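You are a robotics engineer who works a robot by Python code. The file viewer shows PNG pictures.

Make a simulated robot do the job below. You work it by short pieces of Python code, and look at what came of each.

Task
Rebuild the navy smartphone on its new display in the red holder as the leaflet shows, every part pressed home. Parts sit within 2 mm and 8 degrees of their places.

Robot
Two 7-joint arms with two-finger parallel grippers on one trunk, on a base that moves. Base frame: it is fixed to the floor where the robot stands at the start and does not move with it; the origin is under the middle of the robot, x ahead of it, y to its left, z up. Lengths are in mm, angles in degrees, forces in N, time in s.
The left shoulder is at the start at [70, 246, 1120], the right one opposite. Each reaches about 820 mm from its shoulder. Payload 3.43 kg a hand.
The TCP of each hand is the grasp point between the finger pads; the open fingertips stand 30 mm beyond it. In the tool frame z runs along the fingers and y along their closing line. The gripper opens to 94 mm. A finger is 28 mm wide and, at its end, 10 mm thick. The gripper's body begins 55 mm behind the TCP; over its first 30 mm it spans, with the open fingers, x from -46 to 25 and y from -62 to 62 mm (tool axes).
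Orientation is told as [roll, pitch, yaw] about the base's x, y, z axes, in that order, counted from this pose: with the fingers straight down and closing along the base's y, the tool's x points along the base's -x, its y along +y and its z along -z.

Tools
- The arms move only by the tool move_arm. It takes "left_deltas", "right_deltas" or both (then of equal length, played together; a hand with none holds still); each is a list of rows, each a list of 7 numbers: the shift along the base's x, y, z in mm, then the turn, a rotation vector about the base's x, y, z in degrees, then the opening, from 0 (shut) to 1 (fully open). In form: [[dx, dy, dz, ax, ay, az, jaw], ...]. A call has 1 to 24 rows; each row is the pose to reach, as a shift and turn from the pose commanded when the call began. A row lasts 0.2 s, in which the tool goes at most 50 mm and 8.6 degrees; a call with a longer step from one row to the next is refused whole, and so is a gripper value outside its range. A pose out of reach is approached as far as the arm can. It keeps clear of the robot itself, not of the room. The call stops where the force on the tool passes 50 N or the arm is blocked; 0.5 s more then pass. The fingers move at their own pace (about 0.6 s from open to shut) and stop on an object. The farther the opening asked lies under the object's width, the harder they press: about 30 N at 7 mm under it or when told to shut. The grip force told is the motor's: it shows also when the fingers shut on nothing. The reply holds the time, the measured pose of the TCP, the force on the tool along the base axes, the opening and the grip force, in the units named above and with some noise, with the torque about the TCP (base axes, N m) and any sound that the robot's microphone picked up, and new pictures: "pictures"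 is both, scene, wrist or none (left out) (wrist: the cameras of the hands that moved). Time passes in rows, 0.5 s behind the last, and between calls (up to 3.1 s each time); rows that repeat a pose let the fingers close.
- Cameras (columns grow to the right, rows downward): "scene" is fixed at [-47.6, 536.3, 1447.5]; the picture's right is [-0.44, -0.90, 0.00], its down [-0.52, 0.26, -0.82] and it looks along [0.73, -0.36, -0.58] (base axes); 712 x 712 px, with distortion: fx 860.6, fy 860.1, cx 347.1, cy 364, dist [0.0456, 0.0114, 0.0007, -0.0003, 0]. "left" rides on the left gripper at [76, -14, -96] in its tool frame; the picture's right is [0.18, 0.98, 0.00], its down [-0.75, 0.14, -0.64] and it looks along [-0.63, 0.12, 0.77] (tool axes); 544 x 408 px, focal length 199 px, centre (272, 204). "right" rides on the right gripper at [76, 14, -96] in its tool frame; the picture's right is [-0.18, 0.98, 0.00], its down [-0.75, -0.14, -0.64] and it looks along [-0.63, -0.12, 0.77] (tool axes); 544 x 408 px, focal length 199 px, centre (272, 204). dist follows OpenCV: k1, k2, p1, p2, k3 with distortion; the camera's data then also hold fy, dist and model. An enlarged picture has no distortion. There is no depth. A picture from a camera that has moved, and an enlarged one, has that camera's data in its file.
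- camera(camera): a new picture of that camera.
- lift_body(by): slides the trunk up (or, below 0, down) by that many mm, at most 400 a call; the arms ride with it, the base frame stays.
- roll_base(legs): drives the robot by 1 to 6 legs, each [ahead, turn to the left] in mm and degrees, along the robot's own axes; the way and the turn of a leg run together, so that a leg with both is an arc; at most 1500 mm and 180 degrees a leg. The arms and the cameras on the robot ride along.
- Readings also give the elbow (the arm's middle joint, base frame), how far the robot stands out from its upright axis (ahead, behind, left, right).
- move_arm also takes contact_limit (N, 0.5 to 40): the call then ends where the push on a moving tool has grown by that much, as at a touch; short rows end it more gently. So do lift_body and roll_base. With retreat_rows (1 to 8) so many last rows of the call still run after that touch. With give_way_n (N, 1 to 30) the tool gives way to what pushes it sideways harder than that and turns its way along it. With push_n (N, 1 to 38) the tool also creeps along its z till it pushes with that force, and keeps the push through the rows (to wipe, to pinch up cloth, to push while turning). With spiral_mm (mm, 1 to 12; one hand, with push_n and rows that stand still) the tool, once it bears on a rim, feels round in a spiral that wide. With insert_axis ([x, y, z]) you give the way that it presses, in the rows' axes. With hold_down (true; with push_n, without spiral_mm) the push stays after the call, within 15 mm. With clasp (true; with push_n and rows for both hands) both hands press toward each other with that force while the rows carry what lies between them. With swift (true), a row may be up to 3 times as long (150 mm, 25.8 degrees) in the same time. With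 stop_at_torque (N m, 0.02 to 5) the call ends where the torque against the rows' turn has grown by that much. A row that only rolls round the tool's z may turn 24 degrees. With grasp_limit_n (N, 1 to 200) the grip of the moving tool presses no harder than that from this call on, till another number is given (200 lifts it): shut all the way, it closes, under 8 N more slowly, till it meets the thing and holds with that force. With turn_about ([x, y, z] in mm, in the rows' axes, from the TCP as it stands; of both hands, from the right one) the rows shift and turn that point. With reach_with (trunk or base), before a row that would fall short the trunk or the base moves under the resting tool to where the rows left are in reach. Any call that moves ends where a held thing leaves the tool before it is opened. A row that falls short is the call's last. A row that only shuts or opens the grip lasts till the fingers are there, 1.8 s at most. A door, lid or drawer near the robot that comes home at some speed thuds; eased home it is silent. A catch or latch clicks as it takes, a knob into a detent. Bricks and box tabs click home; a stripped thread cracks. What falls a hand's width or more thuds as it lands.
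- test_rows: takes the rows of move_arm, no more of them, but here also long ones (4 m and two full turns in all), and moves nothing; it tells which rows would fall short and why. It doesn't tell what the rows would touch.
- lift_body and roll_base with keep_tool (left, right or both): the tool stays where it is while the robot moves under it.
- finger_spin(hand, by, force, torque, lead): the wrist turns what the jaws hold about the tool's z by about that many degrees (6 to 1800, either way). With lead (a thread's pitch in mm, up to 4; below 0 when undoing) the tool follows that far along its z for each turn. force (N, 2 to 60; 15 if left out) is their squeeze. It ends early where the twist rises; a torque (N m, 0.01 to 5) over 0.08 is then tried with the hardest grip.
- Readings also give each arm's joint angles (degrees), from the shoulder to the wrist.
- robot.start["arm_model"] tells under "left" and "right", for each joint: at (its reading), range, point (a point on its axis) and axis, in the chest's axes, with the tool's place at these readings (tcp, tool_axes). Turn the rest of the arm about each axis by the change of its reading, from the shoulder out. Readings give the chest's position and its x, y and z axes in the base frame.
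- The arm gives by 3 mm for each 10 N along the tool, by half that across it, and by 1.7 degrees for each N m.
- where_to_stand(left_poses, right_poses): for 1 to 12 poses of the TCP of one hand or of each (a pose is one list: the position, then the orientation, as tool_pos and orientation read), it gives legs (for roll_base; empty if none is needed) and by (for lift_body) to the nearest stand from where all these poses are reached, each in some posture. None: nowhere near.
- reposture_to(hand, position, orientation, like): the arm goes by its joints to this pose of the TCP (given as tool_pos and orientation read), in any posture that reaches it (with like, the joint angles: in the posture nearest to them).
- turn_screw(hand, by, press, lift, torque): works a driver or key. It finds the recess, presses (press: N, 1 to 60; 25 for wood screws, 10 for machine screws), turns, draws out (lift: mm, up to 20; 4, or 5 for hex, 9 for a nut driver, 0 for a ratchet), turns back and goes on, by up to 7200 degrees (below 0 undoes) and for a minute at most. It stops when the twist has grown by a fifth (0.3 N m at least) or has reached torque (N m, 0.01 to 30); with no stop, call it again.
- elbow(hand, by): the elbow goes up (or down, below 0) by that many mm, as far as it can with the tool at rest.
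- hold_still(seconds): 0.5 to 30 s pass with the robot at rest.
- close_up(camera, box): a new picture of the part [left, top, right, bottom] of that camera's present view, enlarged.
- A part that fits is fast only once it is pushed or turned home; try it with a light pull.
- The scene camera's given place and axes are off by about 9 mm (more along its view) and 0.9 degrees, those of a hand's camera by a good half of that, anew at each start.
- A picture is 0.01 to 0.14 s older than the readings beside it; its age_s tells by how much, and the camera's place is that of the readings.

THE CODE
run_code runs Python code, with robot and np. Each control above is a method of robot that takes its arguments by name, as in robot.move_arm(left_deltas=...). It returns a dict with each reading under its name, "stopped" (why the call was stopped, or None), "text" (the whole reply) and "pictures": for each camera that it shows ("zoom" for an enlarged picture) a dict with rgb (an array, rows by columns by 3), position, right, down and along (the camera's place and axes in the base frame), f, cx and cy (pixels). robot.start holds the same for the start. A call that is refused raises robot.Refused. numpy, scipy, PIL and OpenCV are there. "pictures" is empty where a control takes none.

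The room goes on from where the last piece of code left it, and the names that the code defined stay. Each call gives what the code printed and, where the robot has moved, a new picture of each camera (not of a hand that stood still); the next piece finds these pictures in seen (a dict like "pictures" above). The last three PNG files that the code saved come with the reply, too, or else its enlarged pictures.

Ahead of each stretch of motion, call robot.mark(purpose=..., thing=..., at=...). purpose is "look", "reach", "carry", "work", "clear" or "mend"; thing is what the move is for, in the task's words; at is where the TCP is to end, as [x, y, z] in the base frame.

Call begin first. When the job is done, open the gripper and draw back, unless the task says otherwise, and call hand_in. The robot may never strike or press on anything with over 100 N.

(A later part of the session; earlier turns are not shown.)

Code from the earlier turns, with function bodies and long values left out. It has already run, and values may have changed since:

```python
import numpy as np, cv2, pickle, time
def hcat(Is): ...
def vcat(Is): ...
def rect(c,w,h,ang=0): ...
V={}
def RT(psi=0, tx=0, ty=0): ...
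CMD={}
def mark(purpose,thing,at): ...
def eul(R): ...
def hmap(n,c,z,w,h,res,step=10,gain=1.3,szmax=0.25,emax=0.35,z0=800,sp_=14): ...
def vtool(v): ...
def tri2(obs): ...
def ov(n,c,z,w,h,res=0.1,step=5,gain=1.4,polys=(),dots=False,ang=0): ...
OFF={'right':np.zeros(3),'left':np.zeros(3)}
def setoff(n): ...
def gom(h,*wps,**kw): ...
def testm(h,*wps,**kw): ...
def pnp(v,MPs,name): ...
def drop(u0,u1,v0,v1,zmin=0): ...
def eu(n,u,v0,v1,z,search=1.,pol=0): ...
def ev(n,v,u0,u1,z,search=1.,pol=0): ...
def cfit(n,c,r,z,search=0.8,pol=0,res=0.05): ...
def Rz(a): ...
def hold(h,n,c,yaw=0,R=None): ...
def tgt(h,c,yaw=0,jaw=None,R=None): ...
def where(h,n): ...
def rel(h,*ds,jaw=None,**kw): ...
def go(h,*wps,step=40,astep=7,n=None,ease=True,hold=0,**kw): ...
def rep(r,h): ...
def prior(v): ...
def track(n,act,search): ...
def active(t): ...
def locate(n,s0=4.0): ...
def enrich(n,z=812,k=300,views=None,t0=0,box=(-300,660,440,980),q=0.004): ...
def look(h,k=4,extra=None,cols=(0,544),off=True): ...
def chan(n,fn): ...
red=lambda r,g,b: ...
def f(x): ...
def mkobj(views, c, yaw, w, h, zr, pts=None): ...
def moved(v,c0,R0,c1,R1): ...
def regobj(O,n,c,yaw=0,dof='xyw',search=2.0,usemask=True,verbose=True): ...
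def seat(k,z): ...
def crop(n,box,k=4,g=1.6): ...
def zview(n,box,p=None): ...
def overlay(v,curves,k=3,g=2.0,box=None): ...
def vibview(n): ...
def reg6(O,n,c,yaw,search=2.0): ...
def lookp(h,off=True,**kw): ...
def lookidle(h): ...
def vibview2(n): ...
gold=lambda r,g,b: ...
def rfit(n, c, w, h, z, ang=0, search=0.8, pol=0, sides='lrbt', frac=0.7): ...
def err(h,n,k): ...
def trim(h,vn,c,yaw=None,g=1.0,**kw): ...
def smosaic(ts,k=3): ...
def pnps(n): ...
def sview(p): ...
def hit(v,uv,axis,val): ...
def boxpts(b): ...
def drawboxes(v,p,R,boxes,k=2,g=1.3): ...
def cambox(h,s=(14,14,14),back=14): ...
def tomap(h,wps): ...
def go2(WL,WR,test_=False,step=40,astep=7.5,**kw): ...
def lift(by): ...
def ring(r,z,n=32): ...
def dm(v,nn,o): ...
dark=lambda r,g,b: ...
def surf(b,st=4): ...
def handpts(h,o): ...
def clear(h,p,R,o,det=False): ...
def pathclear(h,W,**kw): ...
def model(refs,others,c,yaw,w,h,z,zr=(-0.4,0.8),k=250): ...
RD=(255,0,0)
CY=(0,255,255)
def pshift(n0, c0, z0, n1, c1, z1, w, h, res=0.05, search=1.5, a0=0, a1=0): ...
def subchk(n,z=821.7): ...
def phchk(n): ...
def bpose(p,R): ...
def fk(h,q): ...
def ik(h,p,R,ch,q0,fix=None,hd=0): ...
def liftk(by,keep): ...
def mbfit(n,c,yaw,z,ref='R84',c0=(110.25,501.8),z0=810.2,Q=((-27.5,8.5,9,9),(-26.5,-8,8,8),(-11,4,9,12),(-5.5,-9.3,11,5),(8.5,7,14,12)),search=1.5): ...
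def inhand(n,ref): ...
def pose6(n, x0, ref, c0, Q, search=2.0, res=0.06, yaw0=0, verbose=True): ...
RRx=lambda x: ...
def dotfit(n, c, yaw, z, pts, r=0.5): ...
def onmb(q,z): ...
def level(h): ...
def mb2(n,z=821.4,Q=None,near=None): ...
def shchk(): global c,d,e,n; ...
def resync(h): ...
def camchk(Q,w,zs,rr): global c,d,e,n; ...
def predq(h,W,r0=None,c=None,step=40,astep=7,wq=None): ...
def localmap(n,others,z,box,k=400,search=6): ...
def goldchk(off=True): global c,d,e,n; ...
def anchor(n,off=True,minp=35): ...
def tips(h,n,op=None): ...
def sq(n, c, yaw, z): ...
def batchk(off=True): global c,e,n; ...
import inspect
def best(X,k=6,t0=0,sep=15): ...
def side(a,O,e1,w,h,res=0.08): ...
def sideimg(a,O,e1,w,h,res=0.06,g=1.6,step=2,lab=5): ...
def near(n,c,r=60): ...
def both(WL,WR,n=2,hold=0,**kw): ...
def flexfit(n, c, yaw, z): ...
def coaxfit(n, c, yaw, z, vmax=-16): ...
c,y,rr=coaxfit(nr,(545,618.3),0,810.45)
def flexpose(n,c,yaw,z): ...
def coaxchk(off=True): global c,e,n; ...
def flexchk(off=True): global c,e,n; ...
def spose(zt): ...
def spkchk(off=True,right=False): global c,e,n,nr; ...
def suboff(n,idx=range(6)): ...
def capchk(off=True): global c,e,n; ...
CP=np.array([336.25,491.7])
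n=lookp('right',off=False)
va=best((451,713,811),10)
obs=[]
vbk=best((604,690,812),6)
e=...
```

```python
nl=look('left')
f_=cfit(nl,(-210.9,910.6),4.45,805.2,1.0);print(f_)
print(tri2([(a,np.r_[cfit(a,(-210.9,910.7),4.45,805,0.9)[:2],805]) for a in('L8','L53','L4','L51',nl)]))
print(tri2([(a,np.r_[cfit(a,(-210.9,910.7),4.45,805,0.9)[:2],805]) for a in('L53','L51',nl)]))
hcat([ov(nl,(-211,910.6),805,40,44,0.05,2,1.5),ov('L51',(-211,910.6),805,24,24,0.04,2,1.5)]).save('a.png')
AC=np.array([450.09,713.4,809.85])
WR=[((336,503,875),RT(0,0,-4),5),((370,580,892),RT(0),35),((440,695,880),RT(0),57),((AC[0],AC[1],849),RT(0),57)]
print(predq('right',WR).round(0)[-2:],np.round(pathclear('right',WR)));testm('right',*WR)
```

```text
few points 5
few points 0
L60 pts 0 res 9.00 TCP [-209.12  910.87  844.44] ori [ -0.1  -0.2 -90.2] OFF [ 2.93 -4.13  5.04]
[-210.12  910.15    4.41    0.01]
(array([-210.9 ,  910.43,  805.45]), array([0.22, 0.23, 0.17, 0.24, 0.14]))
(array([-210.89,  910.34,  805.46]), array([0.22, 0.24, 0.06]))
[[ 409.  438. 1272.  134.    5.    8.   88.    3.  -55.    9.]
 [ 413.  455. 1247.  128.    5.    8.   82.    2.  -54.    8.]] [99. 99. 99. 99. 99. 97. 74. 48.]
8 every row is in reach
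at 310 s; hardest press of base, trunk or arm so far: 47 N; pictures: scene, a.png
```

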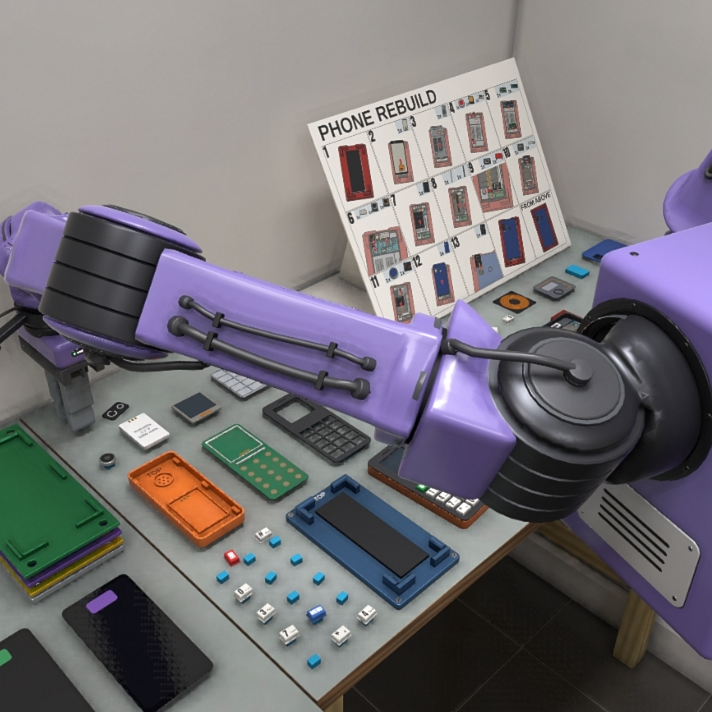

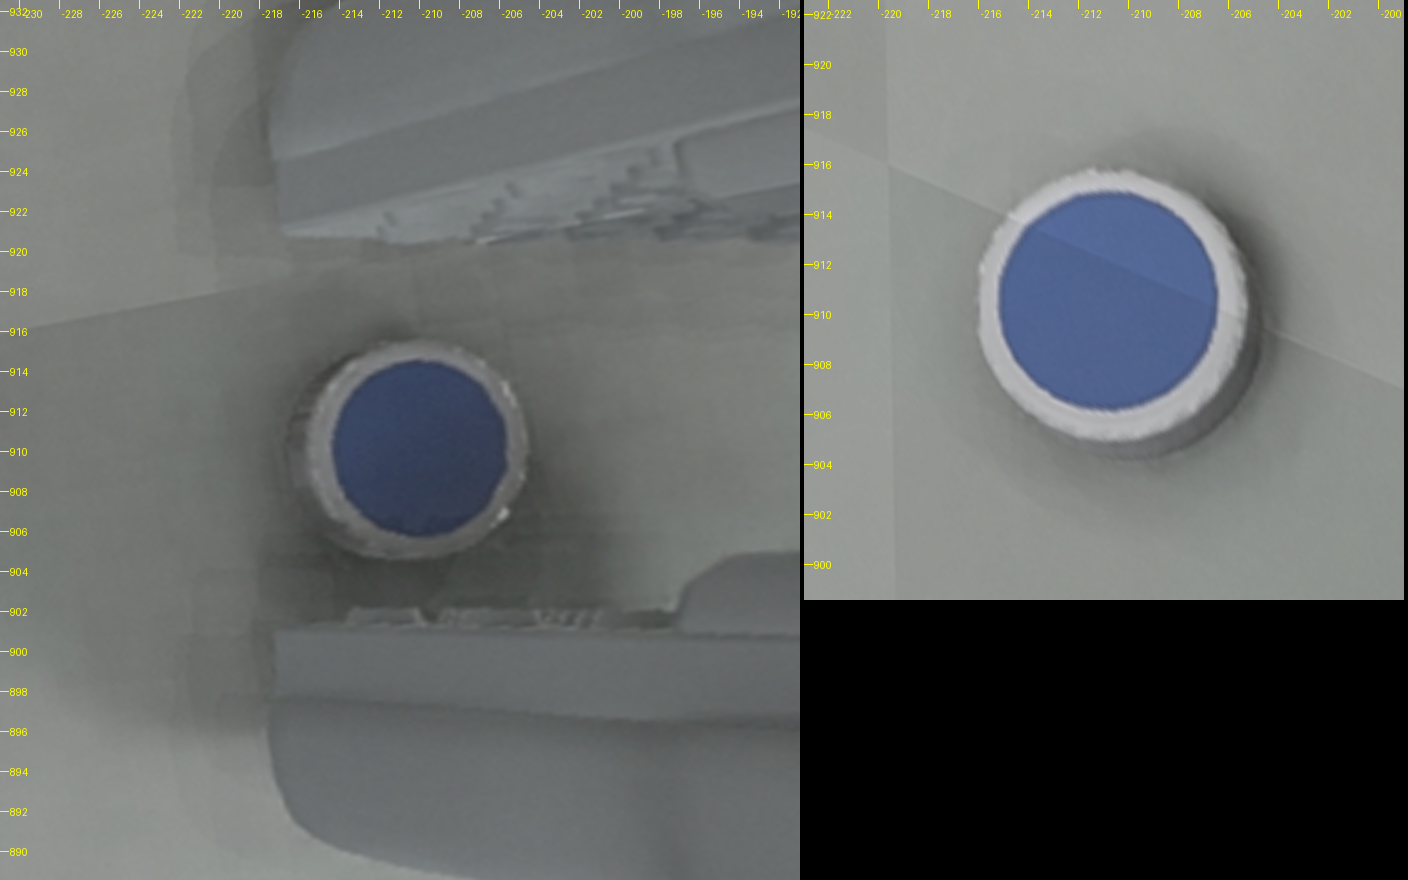

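```python
g=localmap('L60',['L8','L6','L7','L4','L5','L53','L51','L2'],806,(-340,-60,760,975),k=400,search=5)
print(locate('L60'),setoff('L60')[0],OFF['left'])
def discfit(n,c,z,r=4.42):
    f_=cfit(n,c,r,z,1.0);o=V[n]['o'];s=f_[2]/r;return f_,o+(np.r_[f_[:2],z]-o)/s
for a in('L60','L8','L6','L53','L51','L4'): print(a,discfit(a,(-210.8,910.5),805))
print(tri2([(a,np.r_[cfit(a,(-210.9,910.7),4.45,805,0.9)[:2],805]) for a in('L8','L6','L4','L60')]))
hmap('L60',(-220,880),804,200,200,0.2,20,szmax=0.4,emax=0.5).save('a.png')
```

```text
196 27
good 1 sz 0.3144644661842767 e 4.423450642330014
few points 6
few points 1
(1, 9) [-209.12  910.87  844.44] [ 2.93 -4.13  5.04]
L60 (array([-210.  ,  910.16,    4.42,    0.01]), array([-210.04,  910.16,  805.07]))
L8 (array([-210.78,  910.69,    4.4 ,    0.  ]), array([-210.8 ,  910.78,  804.58]))
L6 (array([-210.93,  910.73,    4.42,    0.  ]), array([-210.93,  910.75,  804.89]))
L53 (array([-211.34,  910.6 ,    4.44,    0.02]), array([-211.08,  910.32,  805.58]))
L51 (array([-210.83,  910.57,    4.41,    0.01]), array([-210.95,  910.71,  804.69]))
L4 (array([-211.08,  910.64,    4.42,    0.  ]), array([-211.07,  910.61,  805.12]))
(array([-210.91,  910.5 ,  805.53]), array([0.18, 0.14, 0.14, 0.22]))
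at 310 s; hardest press of base, trunk or arm so far: 47 N; pictures: a.png
```

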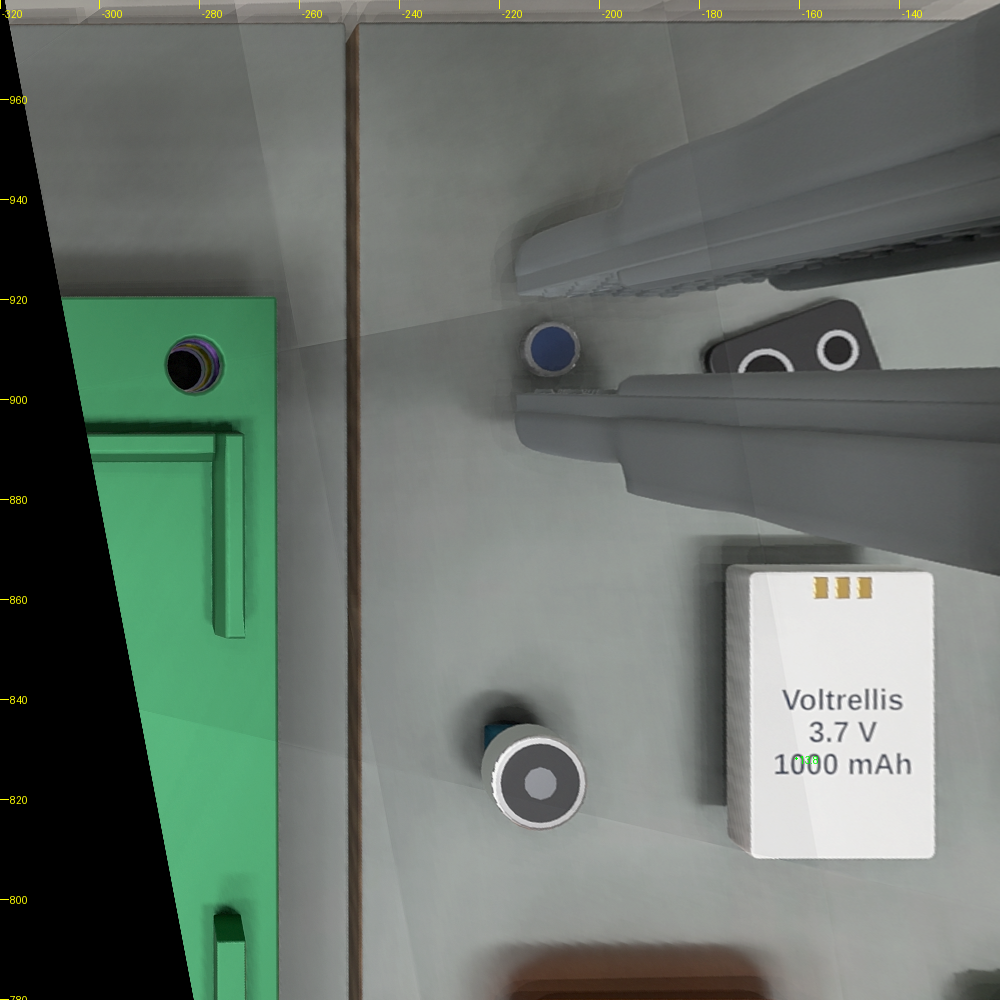

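```python
OFF['right']=np.array([2.0,-3.4,3.2])
WL=[((-210.04,910.16,840),RT(-90),16.5),((-210.04,910.16,834.2),RT(-90),16.5)]
mark('reach','antenna cover and fingerprint disc',(450.1,713.4,849))
r=go2(WL,WR)
nr=look('right');nl=look('left',off=False)
print(discfit(nl,(-210,910.2),805),tips('left',nl))
fa=rfit(nr,(446,718.5),26,12,809.95,0.1,1.2,pol=1);print(fa,rfit(nr,AC,50.8,44,809.85,0.1,1.0,sides='lrt',frac=0.4),cfit(nr,(441.55,700.45),7.1,810.35))
hcat([ov(nl,(-211,910.6),805,40,44,0.05,2,1.5),ov(nr,(450,712),809.85,90,70,0.09,5,1.5)]).save('a.png')
```

```text
l t=312.6 pos [-214.09  911.89  831.7 ] cmd [-212.97  914.29  829.16] F [ 0.48 -0.47  0.4 ] T [ 0.02 -0.04  0.02] open 16.5 grip 0.1
    ['hardest press of base, trunk or arm so far: 47 N', 'stops so far: 1']
r t=312.6 pos [448.54 713.51 845.5 ] cmd [448.09 716.8  845.8 ] F [-0.69 -0.2  -0.3 ] T [ 0.   -0.05 -0.02] open 57.4 grip 0.0
    ['hardest press of base, trunk or arm so far: 47 N', 'stops so far: 1']
R149 pts 88 res 0.61 TCP [450.93 712.74 848.12] ori [-0.06 -0.09  0.17] OFF [ 2.84 -4.06  2.32]
few points 6
few points 1
L61 pts 1 res 9.00 TCP [-208.84  912.04  833.54] ori [ -0.1  -0.2 -90.2] OFF [ 4.13 -2.26  4.38]
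(array([-209.66,  910.53,    5.03,    0.17]), array([-219.49,  909.8 ,  820.01])) [[-194.92  903.63  802.94]
 [-222.92  903.73  802.99]
 [-194.87  920.13  802.89]
 [-222.87  920.23  802.93]]
[446.2  718.43  26.    12.07   0.14] [450.23 713.24  50.83  44.    -0.33] [441.72 700.52   7.11   0.04]
at 313 s; hardest press of base, trunk or arm so far: 47 N; pictures: scene, right, left, a.png
```

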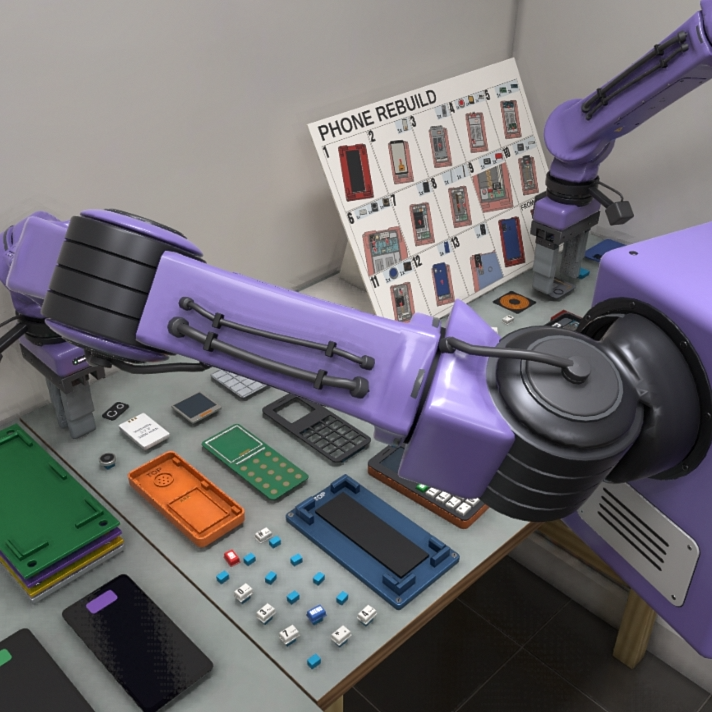

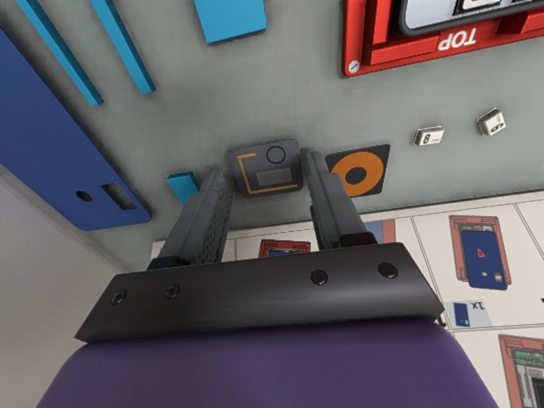

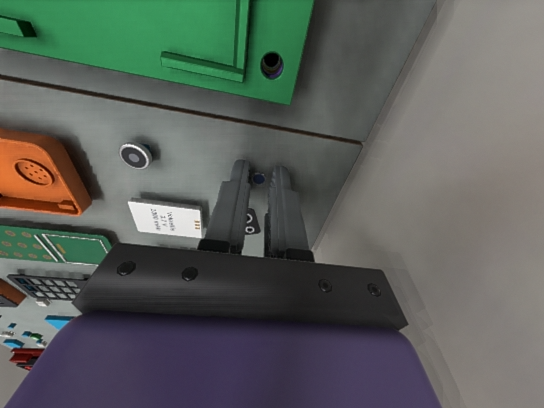

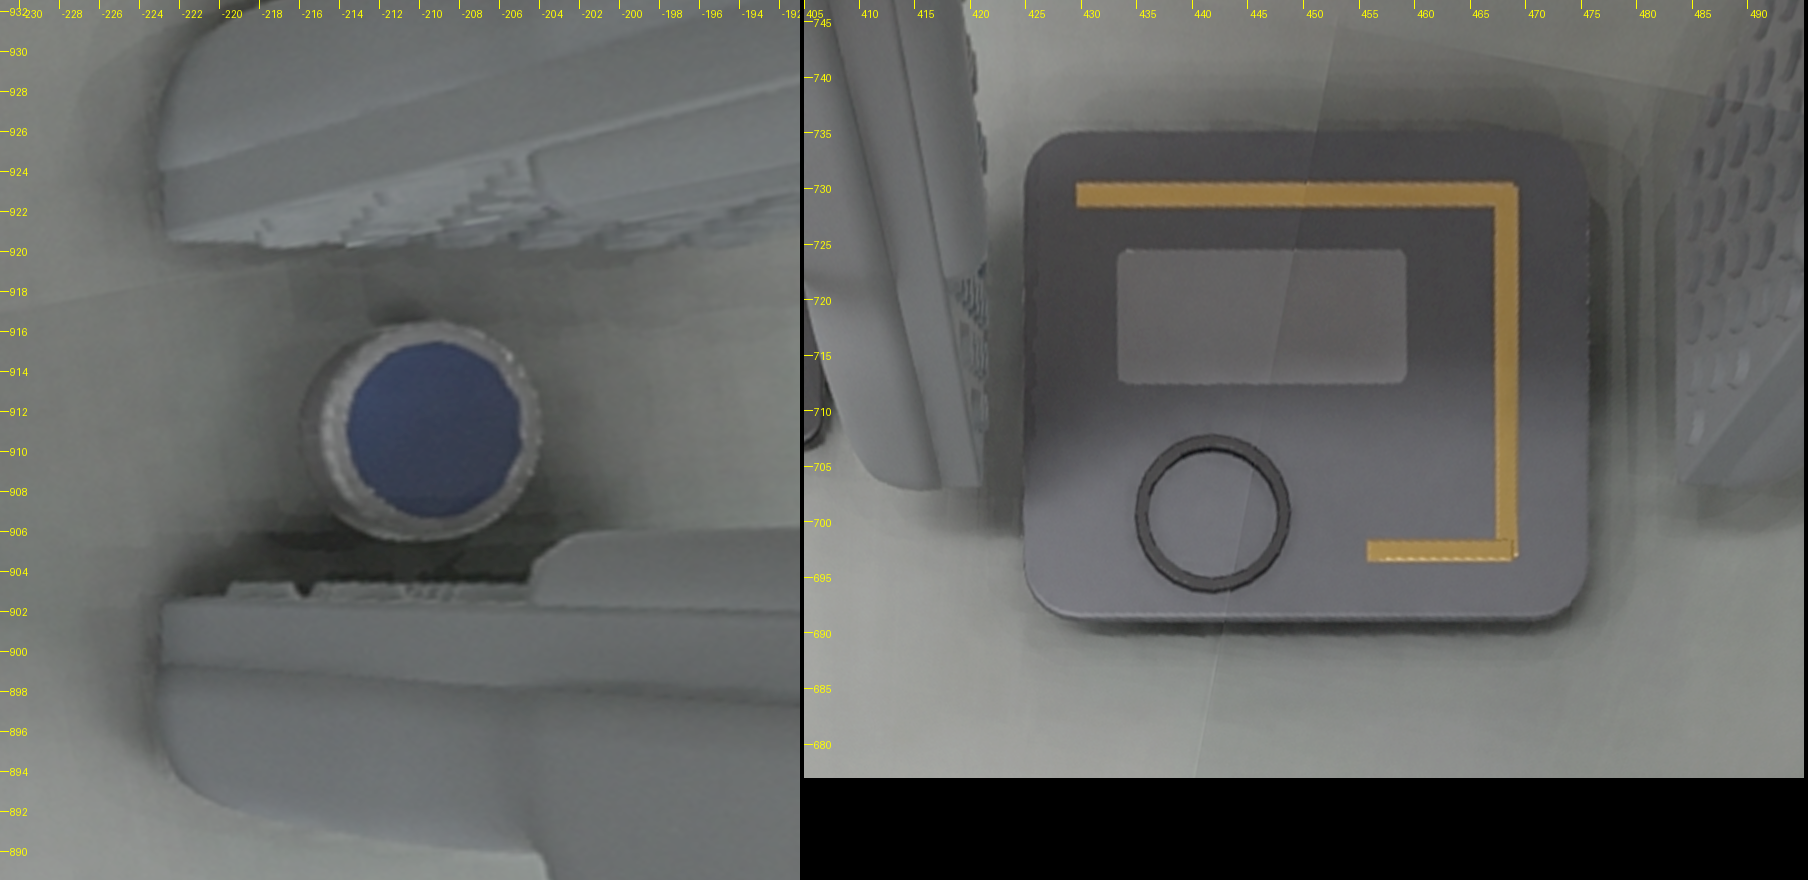

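```python
print(discfit(nl,(-209.3,911.1),805))
AC=np.array([450.25,713.35,809.85])
mark('reach','antenna cover',(450.25,713.35,839.4))
r=gom('right',((AC[0],AC[1],842),RT(0.1),55),((AC[0],AC[1],839.4),RT(0.1),55),n=3,contact_limit=5)
nr=look('right');print(tips('right',nr))
fa=rfit(nr,(446.1,718.5),26,12,809.95,0.1,1.2,pol=1);print(fa,cfit(nr,(441.55,700.45),7.1,810.35))
ov(nr,(450,712),809.85,90,70,0.09,5,1.5).save('a.png')
```

```text
(array([-209.28,  911.1 ,    4.4 ,    0.05]), array([-208.82,  911.14,  804.3 ]))
r t=313.6 pos [446.94 715.72 836.4 ] cmd [447.41 717.41 837.08] F [-0.7   0.75  0.1 ] T [ 0.01  0.02 -0.01] open 55.4 grip 0.1
    ['hardest press of base, trunk or arm so far: 47 N', 'stops so far: 1']
R150 pts 88 res 0.68 TCP [450.03 713.47 839.25] ori [0.37 0.26 0.18] OFF [ 2.61 -3.95  2.17]
[[477.54 727.75 808.61]
 [477.63 699.75 808.43]
 [422.15 727.58 808.86]
 [422.23 699.58 808.68]]
[446.23 718.37  25.98  12.08   0.07] [441.76 700.47   7.11   0.05]
at 314 s; hardest press of base, trunk or arm so far: 47 N; pictures: scene, right, a.png
```

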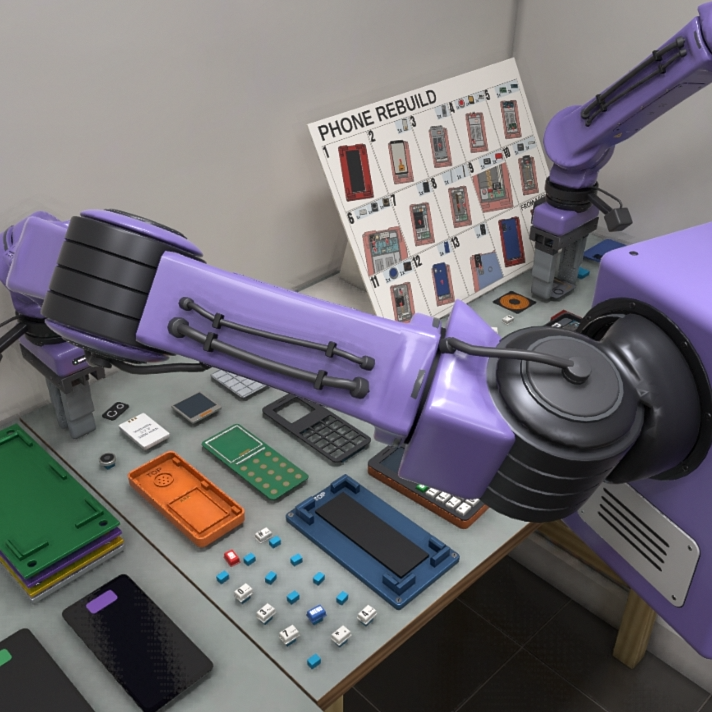

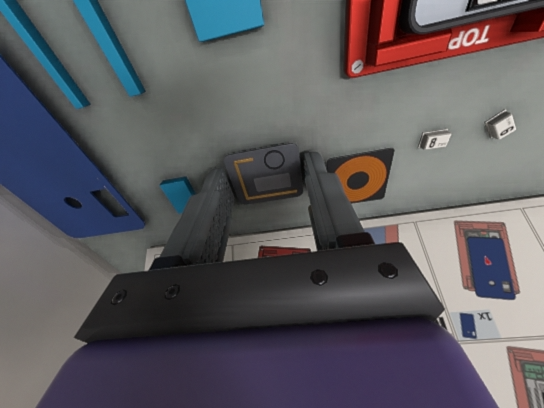

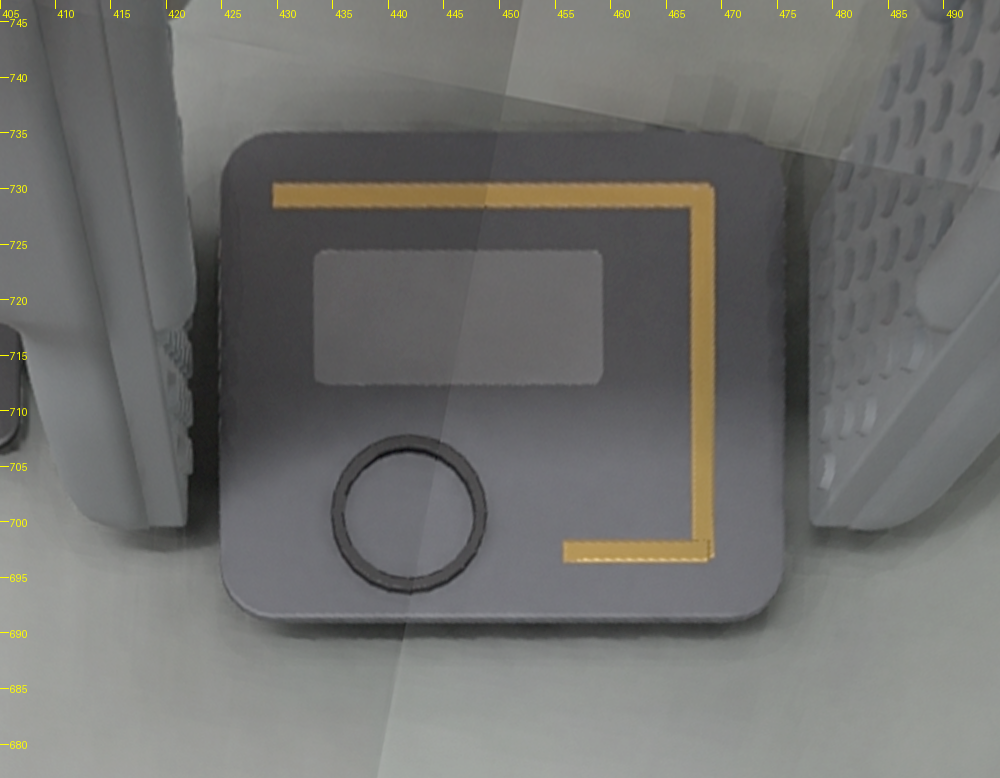

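```python
pl,pr=CMD['left']['p'],CMD['right']['p']
r=both([(pl+[0,-0.5,0],None,0)],[(pr+[0.25,0,0],None,0)],n=1,hold=4,grasp_limit_n=10)
nl=look('left',off=False);nr=look('right')
print(tips('left',nl),tips('right',nr))
fa=rfit(nr,(446.1,718.5),26,12,809.95,0.1,1.2,pol=1);print(fa,cfit(nr,(441.55,700.45),7.1,810.35))
hcat([ov(nl,(-210,911),804.6,40,44,0.06,2,1.5),ov(nr,(450,712),809.85,90,70,0.09,5,1.5)]).save('a.png')
```

```text
l t=315.2 pos [-214.24  911.41  831.2 ] cmd [-212.97  913.79  829.16] F [0.12 0.38 0.5 ] T [-0.   -0.01 -0.02] open 10.1 grip 13.6
    ['hardest press of base, trunk or arm so far: 47 N', 'stops so far: 1']
r t=315.2 pos [446.88 715.84 836.8 ] cmd [447.66 717.41 837.08] F [ 0.73 -0.34  0.  ] T [0.02 0.02 0.  ] open 50.3 grip 8.8
    ['hardest press of base, trunk or arm so far: 47 N', 'stops so far: 1']
few points 2
few points 1
L62 pts 1 res 9.00 TCP [-209.    911.56  833.04] ori [ -0.1  -0.1 -90.4] OFF [ 3.98 -2.23  3.88]
R151 pts 78 res 1.02 TCP [450.2  713.63 839.28] ori [ 0.21  0.42 -0.26] OFF [ 2.53 -3.78  2.2 ]
[[-195.09  906.36  802.42]
 [-223.09  906.56  802.47]
 [-195.02  916.46  802.41]
 [-223.01  916.66  802.45]] [[475.18 727.64 808.55]
 [475.06 699.64 808.44]
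 [424.88 727.86 808.92]
 [424.76 699.86 808.81]]
[446.22 718.66  26.09  12.1   -1.22] [441.5  700.79   7.15   0.04]
at 315 s; hardest press of base, trunk or arm so far: 47 N; pictures: scene, right, left, a.png
```

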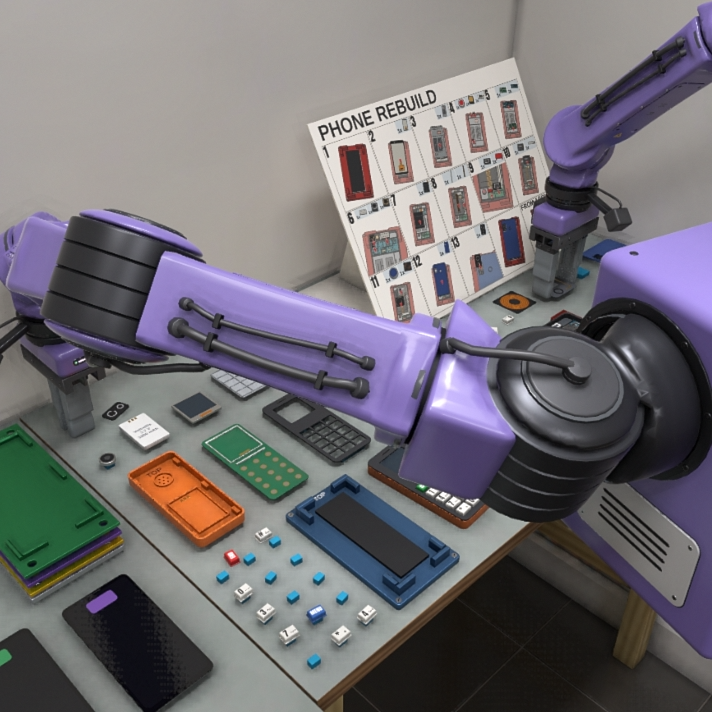

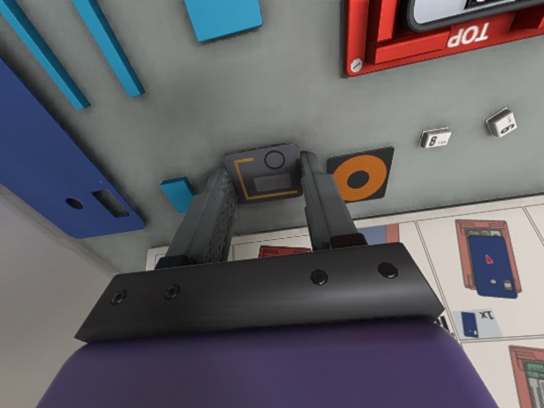

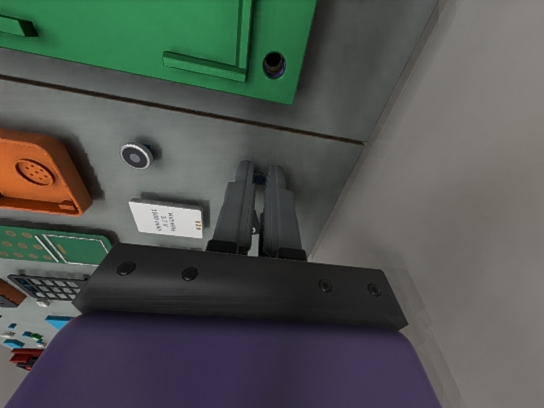

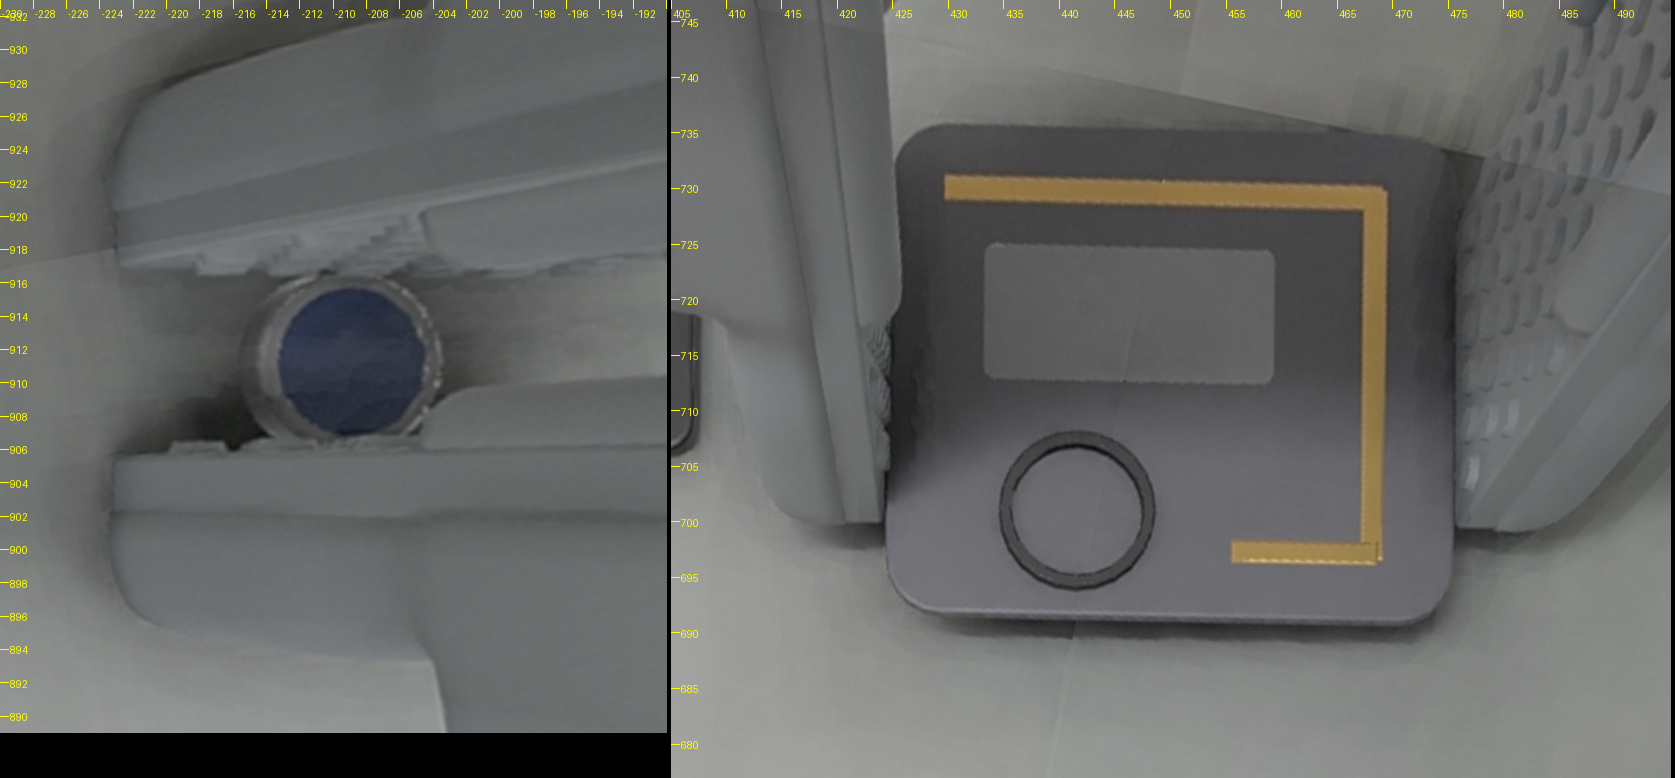

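```python
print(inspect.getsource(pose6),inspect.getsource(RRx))
drop(420,480,688,740,806);drop(-220,-202,902,920)
print(locate('R151'),setoff('R151')[0],eul(vtool(V['R151'])[1]))
```

```text
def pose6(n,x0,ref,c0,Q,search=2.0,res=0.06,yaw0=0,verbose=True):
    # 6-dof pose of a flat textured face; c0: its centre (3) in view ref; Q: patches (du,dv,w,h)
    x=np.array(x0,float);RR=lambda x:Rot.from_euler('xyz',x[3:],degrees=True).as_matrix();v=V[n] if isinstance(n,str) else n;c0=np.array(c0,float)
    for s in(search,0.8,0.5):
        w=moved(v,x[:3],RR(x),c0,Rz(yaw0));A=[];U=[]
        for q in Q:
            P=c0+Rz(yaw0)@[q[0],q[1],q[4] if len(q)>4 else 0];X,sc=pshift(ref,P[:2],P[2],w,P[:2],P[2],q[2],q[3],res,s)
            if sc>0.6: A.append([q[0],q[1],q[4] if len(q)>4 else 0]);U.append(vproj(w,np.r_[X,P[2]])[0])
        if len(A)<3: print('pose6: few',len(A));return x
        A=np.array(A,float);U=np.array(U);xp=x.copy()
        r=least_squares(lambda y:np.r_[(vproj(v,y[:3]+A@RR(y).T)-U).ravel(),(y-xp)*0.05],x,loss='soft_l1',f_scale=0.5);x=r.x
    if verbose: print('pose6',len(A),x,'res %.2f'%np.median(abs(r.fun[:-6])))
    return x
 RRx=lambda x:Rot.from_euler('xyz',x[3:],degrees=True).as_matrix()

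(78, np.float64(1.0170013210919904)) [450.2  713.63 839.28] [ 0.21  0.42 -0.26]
at 315 s; hardest press of base, trunk or arm so far: 47 N; pictures: none, as the robot has not moved
```

```python
AC0=np.array([450.28,713.38,809.85])
AQ=[(-20,16,7,7),(17.8,16,8,8),(17.8,-16,8,8),(6,-16,7,7),(-16.5,10.5,6,6),(8.5,10.5,6,6),(-16.5,-0.5,6,6),(8.5,-0.5,6,6),(-8.5,-13,17,17,0.5)]
x=pose6('R151',np.r_[AC0,0,0,-1.2],'R150',AC0,AQ,1.5,0.06,0.1);print(pose6('R149',np.r_[AC0,0,0,0.1],'R150',AC0,AQ,1.5,0.06,0.1))
hold('right','R151',x[:3],R=RRx(x));ACV='R151'
f_,X=discfit('L62',(-209,911.3),804.6);print(f_,X)
hold('left','L62',np.r_[f_[:2],804.6],0);FPV='L62'
AN=np.array([350.4,623.55])
t=tgt('right',np.r_[AN,836],0.07);print(t[0],eul(t[1]))
WR=[((450.2,713,858),RT(0),0),((425,690,885),RT(0.5),0),(t[0]+[8,7,18],t[1],0),(t[0],t[1],0)]
OFF['left']=np.array([1.8,-4.2,4.6])
WL=[((-210,908,860),RT(-90),0),((-150,865,905),RT(-90),0),((60,720,915),RT(-90),0),((185,640,895),RT(-90),0)]
print(predq('left',WL+[((342,610,860),RT(-90),0)]).round(0)[-5:],predq('right',WR).round(0)[-1:])
go2(WL,WR,test_=True)
```

```text
pose6 9 [450.13 713.16 810.48  -0.23   0.84  -0.73] res 0.04
pose6 9 [450.24 713.41 809.89  -0.05  -0.07   0.1 ] res 0.03
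[450.24 713.41 809.89  -0.05  -0.07   0.1 ]
in hand [ 0.58 -0.15 28.8 ]
[-208.91  911.25    4.41    0.05] [-208.8   911.26  804.43]
in hand [-0.14 -0.26 28.44]
[350.03 623.91 864.8 ] [ 0.43 -0.42  0.54]
[[ -67.  591. 1247.  126.    2.   52.   98.  -34.  -66.   14.]
 [ -39.  587. 1236.  123.   -3.   53.   92.  -32.  -67.   15.]
 [ -13.  581. 1221.  121.   -9.   54.   85.  -31.  -69.   16.]
 [  12.  574. 1204.  117.  -14.   54.   77.  -29.  -71.   16.]
 [  36.  565. 1184.  114.  -19.   54.   68.  -27.  -74.   16.]] [[ 353.  411. 1314.  145.   -4.   13.  111.    2.  -39.   14.]]
15 every row is in reach
at 315 s; hardest press of base, trunk or arm so far: 47 N; pictures: scene
```

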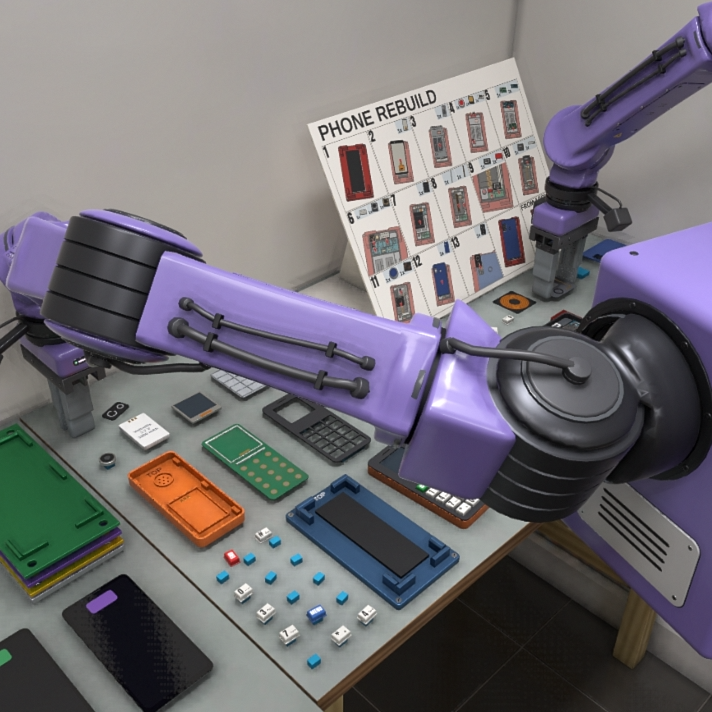

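```python
mark('carry','antenna cover',(350,623.9,858.5))
r=go2(WL,WR)
def antchk(off=True):
    global n,c,e,x
    n=lookp('right',off=off);c,e=where('right',n);print('held',c,e,'ERR',c[:2]-AN);x=pose6(n,np.r_[c,e],'R150',AC0,AQ,1.0,0.06,0.1);print(tips('right',n)[:,2].round(2).tolist())
    hcat([ov(n,(345,618),c[2],80,70,0.09,5,1.5,polys=[(rect(x[:2],50.8,44,x[5]),RD)]),ov(n,(345,618),822.5,80,70,0.09,5,1.5,polys=[(rect(AN,50.8,44,0),CY),(rect((367.9,623.55),7.1,7.1,0),CY)])]).save('a.png')
antchk();nl=lookp('left')
```

```text
l t=318.8 pos [181.43 640.59 890.7 ] cmd [183.2 644.2 890.4] F [-0.41  0.34 -0.4 ] T [-0.02  0.02  0.03] open 10.1 grip 13.9
    ['hardest press of base, trunk or arm so far: 47 N', 'stops so far: 1']
r t=318.8 pos [346.88 625.53 863.1 ] cmd [347.5  627.69 862.6 ] F [ 0.54  0.04 -0.1 ] T [0.01 0.03 0.01] open 50.3 grip 8.3
    ['hardest press of base, trunk or arm so far: 47 N', 'stops so far: 1']
R152 pts 17 res 0.08 TCP [350.31 623.91 865.43] ori [ 0.55 -0.71  0.66] OFF [ 2.81 -3.77  2.83]
reg6: few 0
  last phone pose TCP [349.6  624.44 865.46] [ 0.55 -0.71  0.82] OFF [ 2.1  -3.25  2.86]
held [350.12 624.15 836.66] [ 0.12 -0.29  0.35] ERR [-0.28  0.6 ]
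pose6 9 [350.12 624.14 836.69   0.09  -0.27   0.37] res 0.04
[835.31, 835.04, 834.69, 834.42]
L63 pts 171 res 0.28 TCP [184.65 639.03 894.12] ori [ -0.3    0.22 -90.22] OFF [ 1.45 -5.17  3.72]
reg6: few 0
  last phone pose TCP [183.9  639.09 894.15] [ -0.3    0.22 -90.06] OFF [ 0.7  -5.11  3.75]
at 319 s; hardest press of base, trunk or arm so far: 47 N; pictures: scene, right, left, a.png
```

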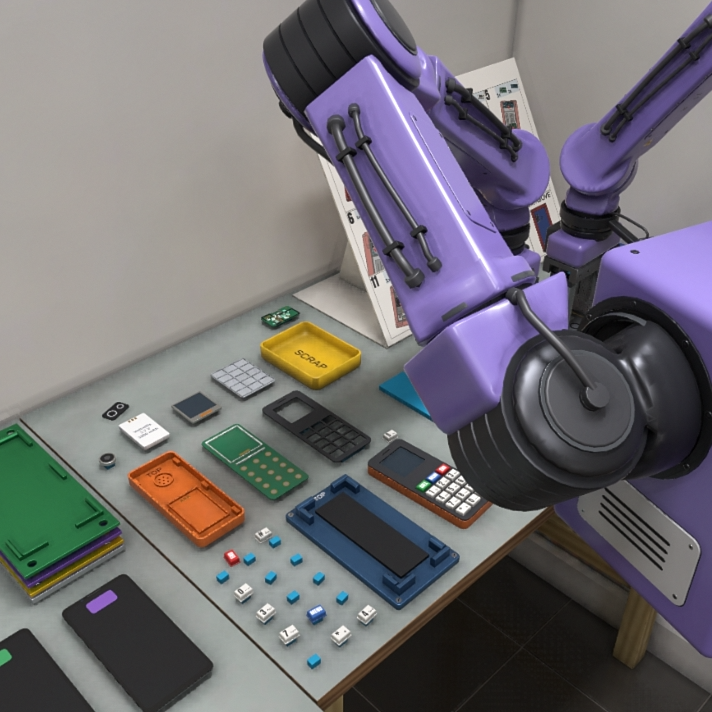

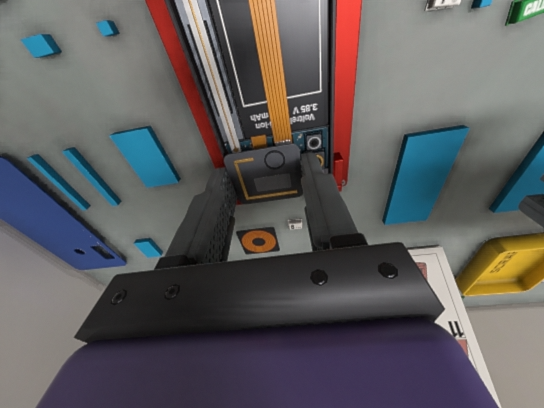

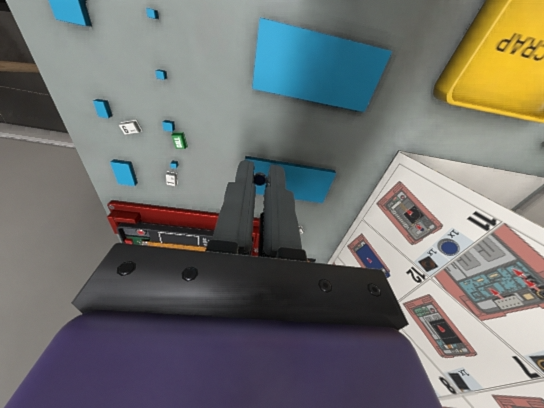

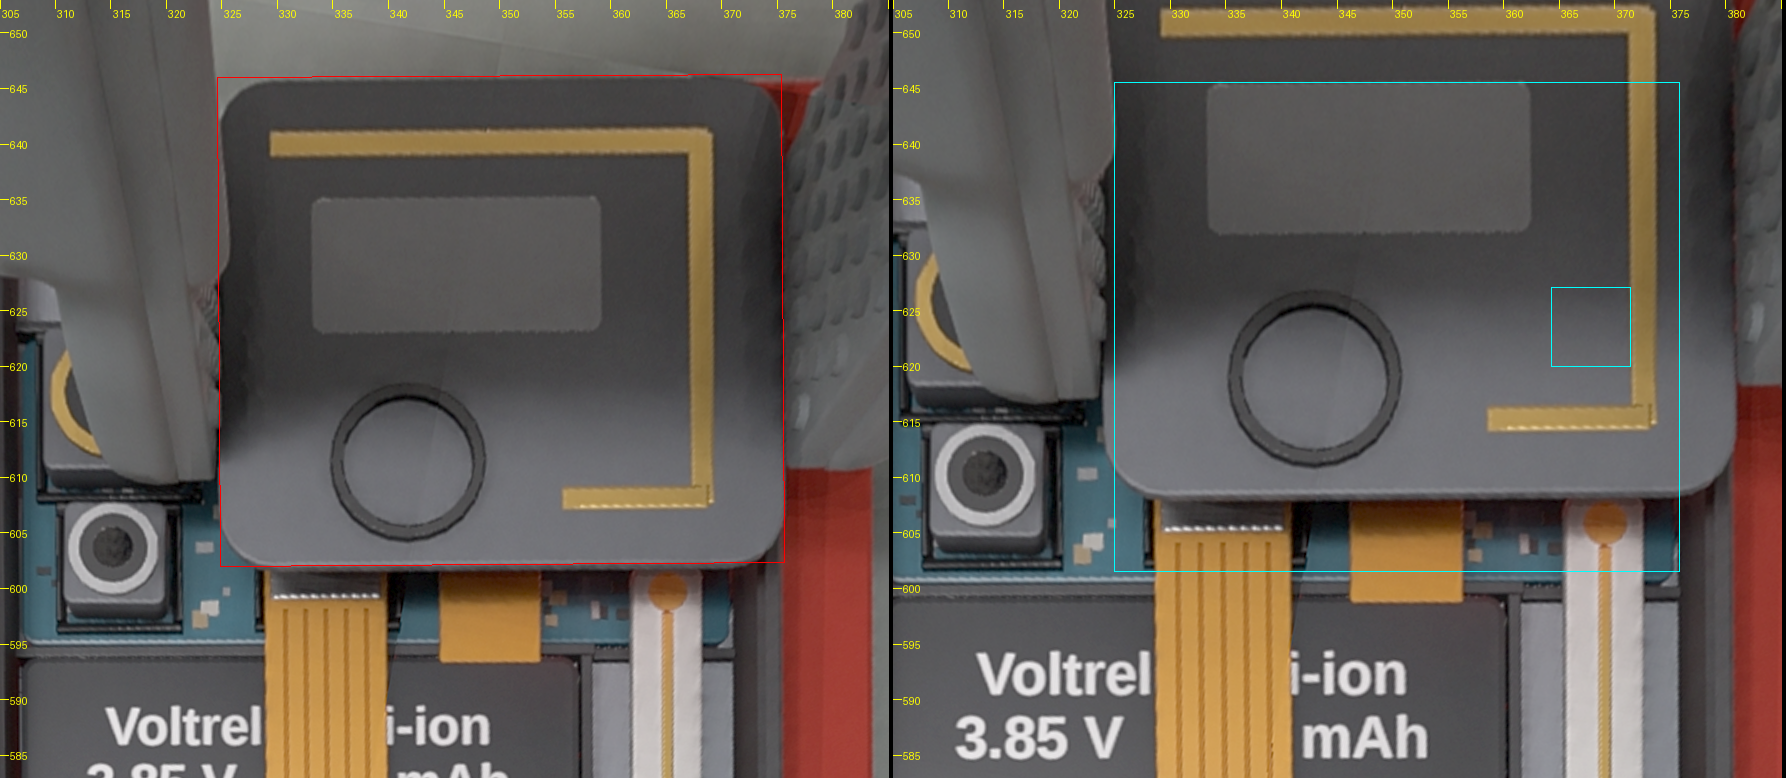

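```python
PQ=[((319,592),824.25,16,7),((348,592),824.25,13,7),((318,585.5),824.25,16,6),((349,585.5),824.25,13,6),((314,608.5),826.6,10,10),((368.8,604.5),822.8,8,6),((323,603.5),821.5,4.5,5)]
def voff(n,ref,Q=PQ,pr=True):
    out=[]
    for q,z,w,h in Q:
        X,s=pshift(ref,q,z,n,q,z,w,h,0.06,1.2);out.append(np.r_[X-q,s])
    out=np.array(out)
    if pr: print(n,ref,out.round(2).tolist())
    g=out[out[:,2]>0.65];return np.median(g[:,:2],0) if len(g) else np.zeros(2)
for ref in('L50','R132','R122'): print(voff('R152',ref))
print(voff('R132','L50'));print(voff('R122','L50'))
```

```text
R152 L50 [[-0.07, -0.21, 0.98], [-0.04, -0.15, 0.99], [-0.06, -0.21, 0.97], [-0.03, -0.14, 0.99], [-0.14, 0.1, 0.71], [-0.02, -0.16, 0.83], [-0.14, -0.29, 0.58]]
[-0.05 -0.15]
R152 R132 [[-0.12, 0.13, 0.97], [-0.12, 0.21, 0.97], [-0.12, 0.13, 0.97], [-0.12, 0.22, 0.99], [-0.1, -0.07, 0.77], [0.72, -0.59, 0.08], [-0.09, -0.31, 0.56]]
[-0.12  0.13]
R152 R122 [[0.21, -0.03, 0.97], [0.15, 0.05, 0.99], [0.21, -0.03, 0.56], [0.17, 0.07, 0.99], [0.34, -0.14, 0.76], [0.06, -0.99, 0.11], [0.34, 0.0, 0.86]]
[0.21 0.  ]
R132 L50 [[0.05, -0.33, 0.95], [0.08, -0.36, 0.97], [0.06, -0.33, 0.95], [0.08, -0.36, 0.98], [-0.08, 0.21, 0.67], [0.0, 0.4, 0.07], [-0.03, -0.03, 0.51]]
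[ 0.06 -0.33]
R122 L50 [[-0.29, -0.18, 0.97], [-0.19, -0.19, 0.99], [-0.26, -0.12, 0.59], [-0.2, -0.21, 0.99], [-0.51, 0.18, 0.68], [0.04, -1.13, 0.06], [-0.94, -0.42, 0.56]]
[-0.24 -0.19]
at 319 s; hardest press of base, trunk or arm so far: 47 N; pictures: none, as the robot has not moved
```

```python
AN=np.array([350.35,623.45])
hold('right',n,x[:3],R=RRx(x))
r=trim('right',n,np.r_[AN,830.2],0.1,n=3,contact_limit=3)
antchk(False);print(voff(n,'L50',pr=False))
```

```text
in hand [ 0.59 -0.15 28.77]
r t=319.8 pos [347.88 626.04 855.2 ] cmd [347.74 627.   856.11] F [ 0.22  0.35 -0.3 ] T [-0.02 -0.02  0.  ] open 50.3 grip 8.6
    ['hardest press of base, trunk or arm so far: 47 N', 'stops so far: 1']
few points 2
few points 1
R153 pts 1 res 9.00 TCP [351.18 624.84 859.3 ] ori [ 0.5 -0.5  0.7] OFF [ 3.45 -2.17  3.19]
reg6: few 0
  last phone pose TCP [350.47 625.37 859.33] [ 0.5  -0.5   0.86] OFF [ 2.73 -1.64  3.22]
held [350.88 625.04 830.56] [ 0.04 -0.06  0.41] ERR [0.53 1.59]
pose6 9 [350.88 625.04 830.54   0.04  -0.07   0.4 ] res 0.04
[829.07, 828.83, 828.64, 828.39]
[0.44 0.68]
at 320 s; hardest press of base, trunk or arm so far: 47 N; pictures: scene, right, a.png
```

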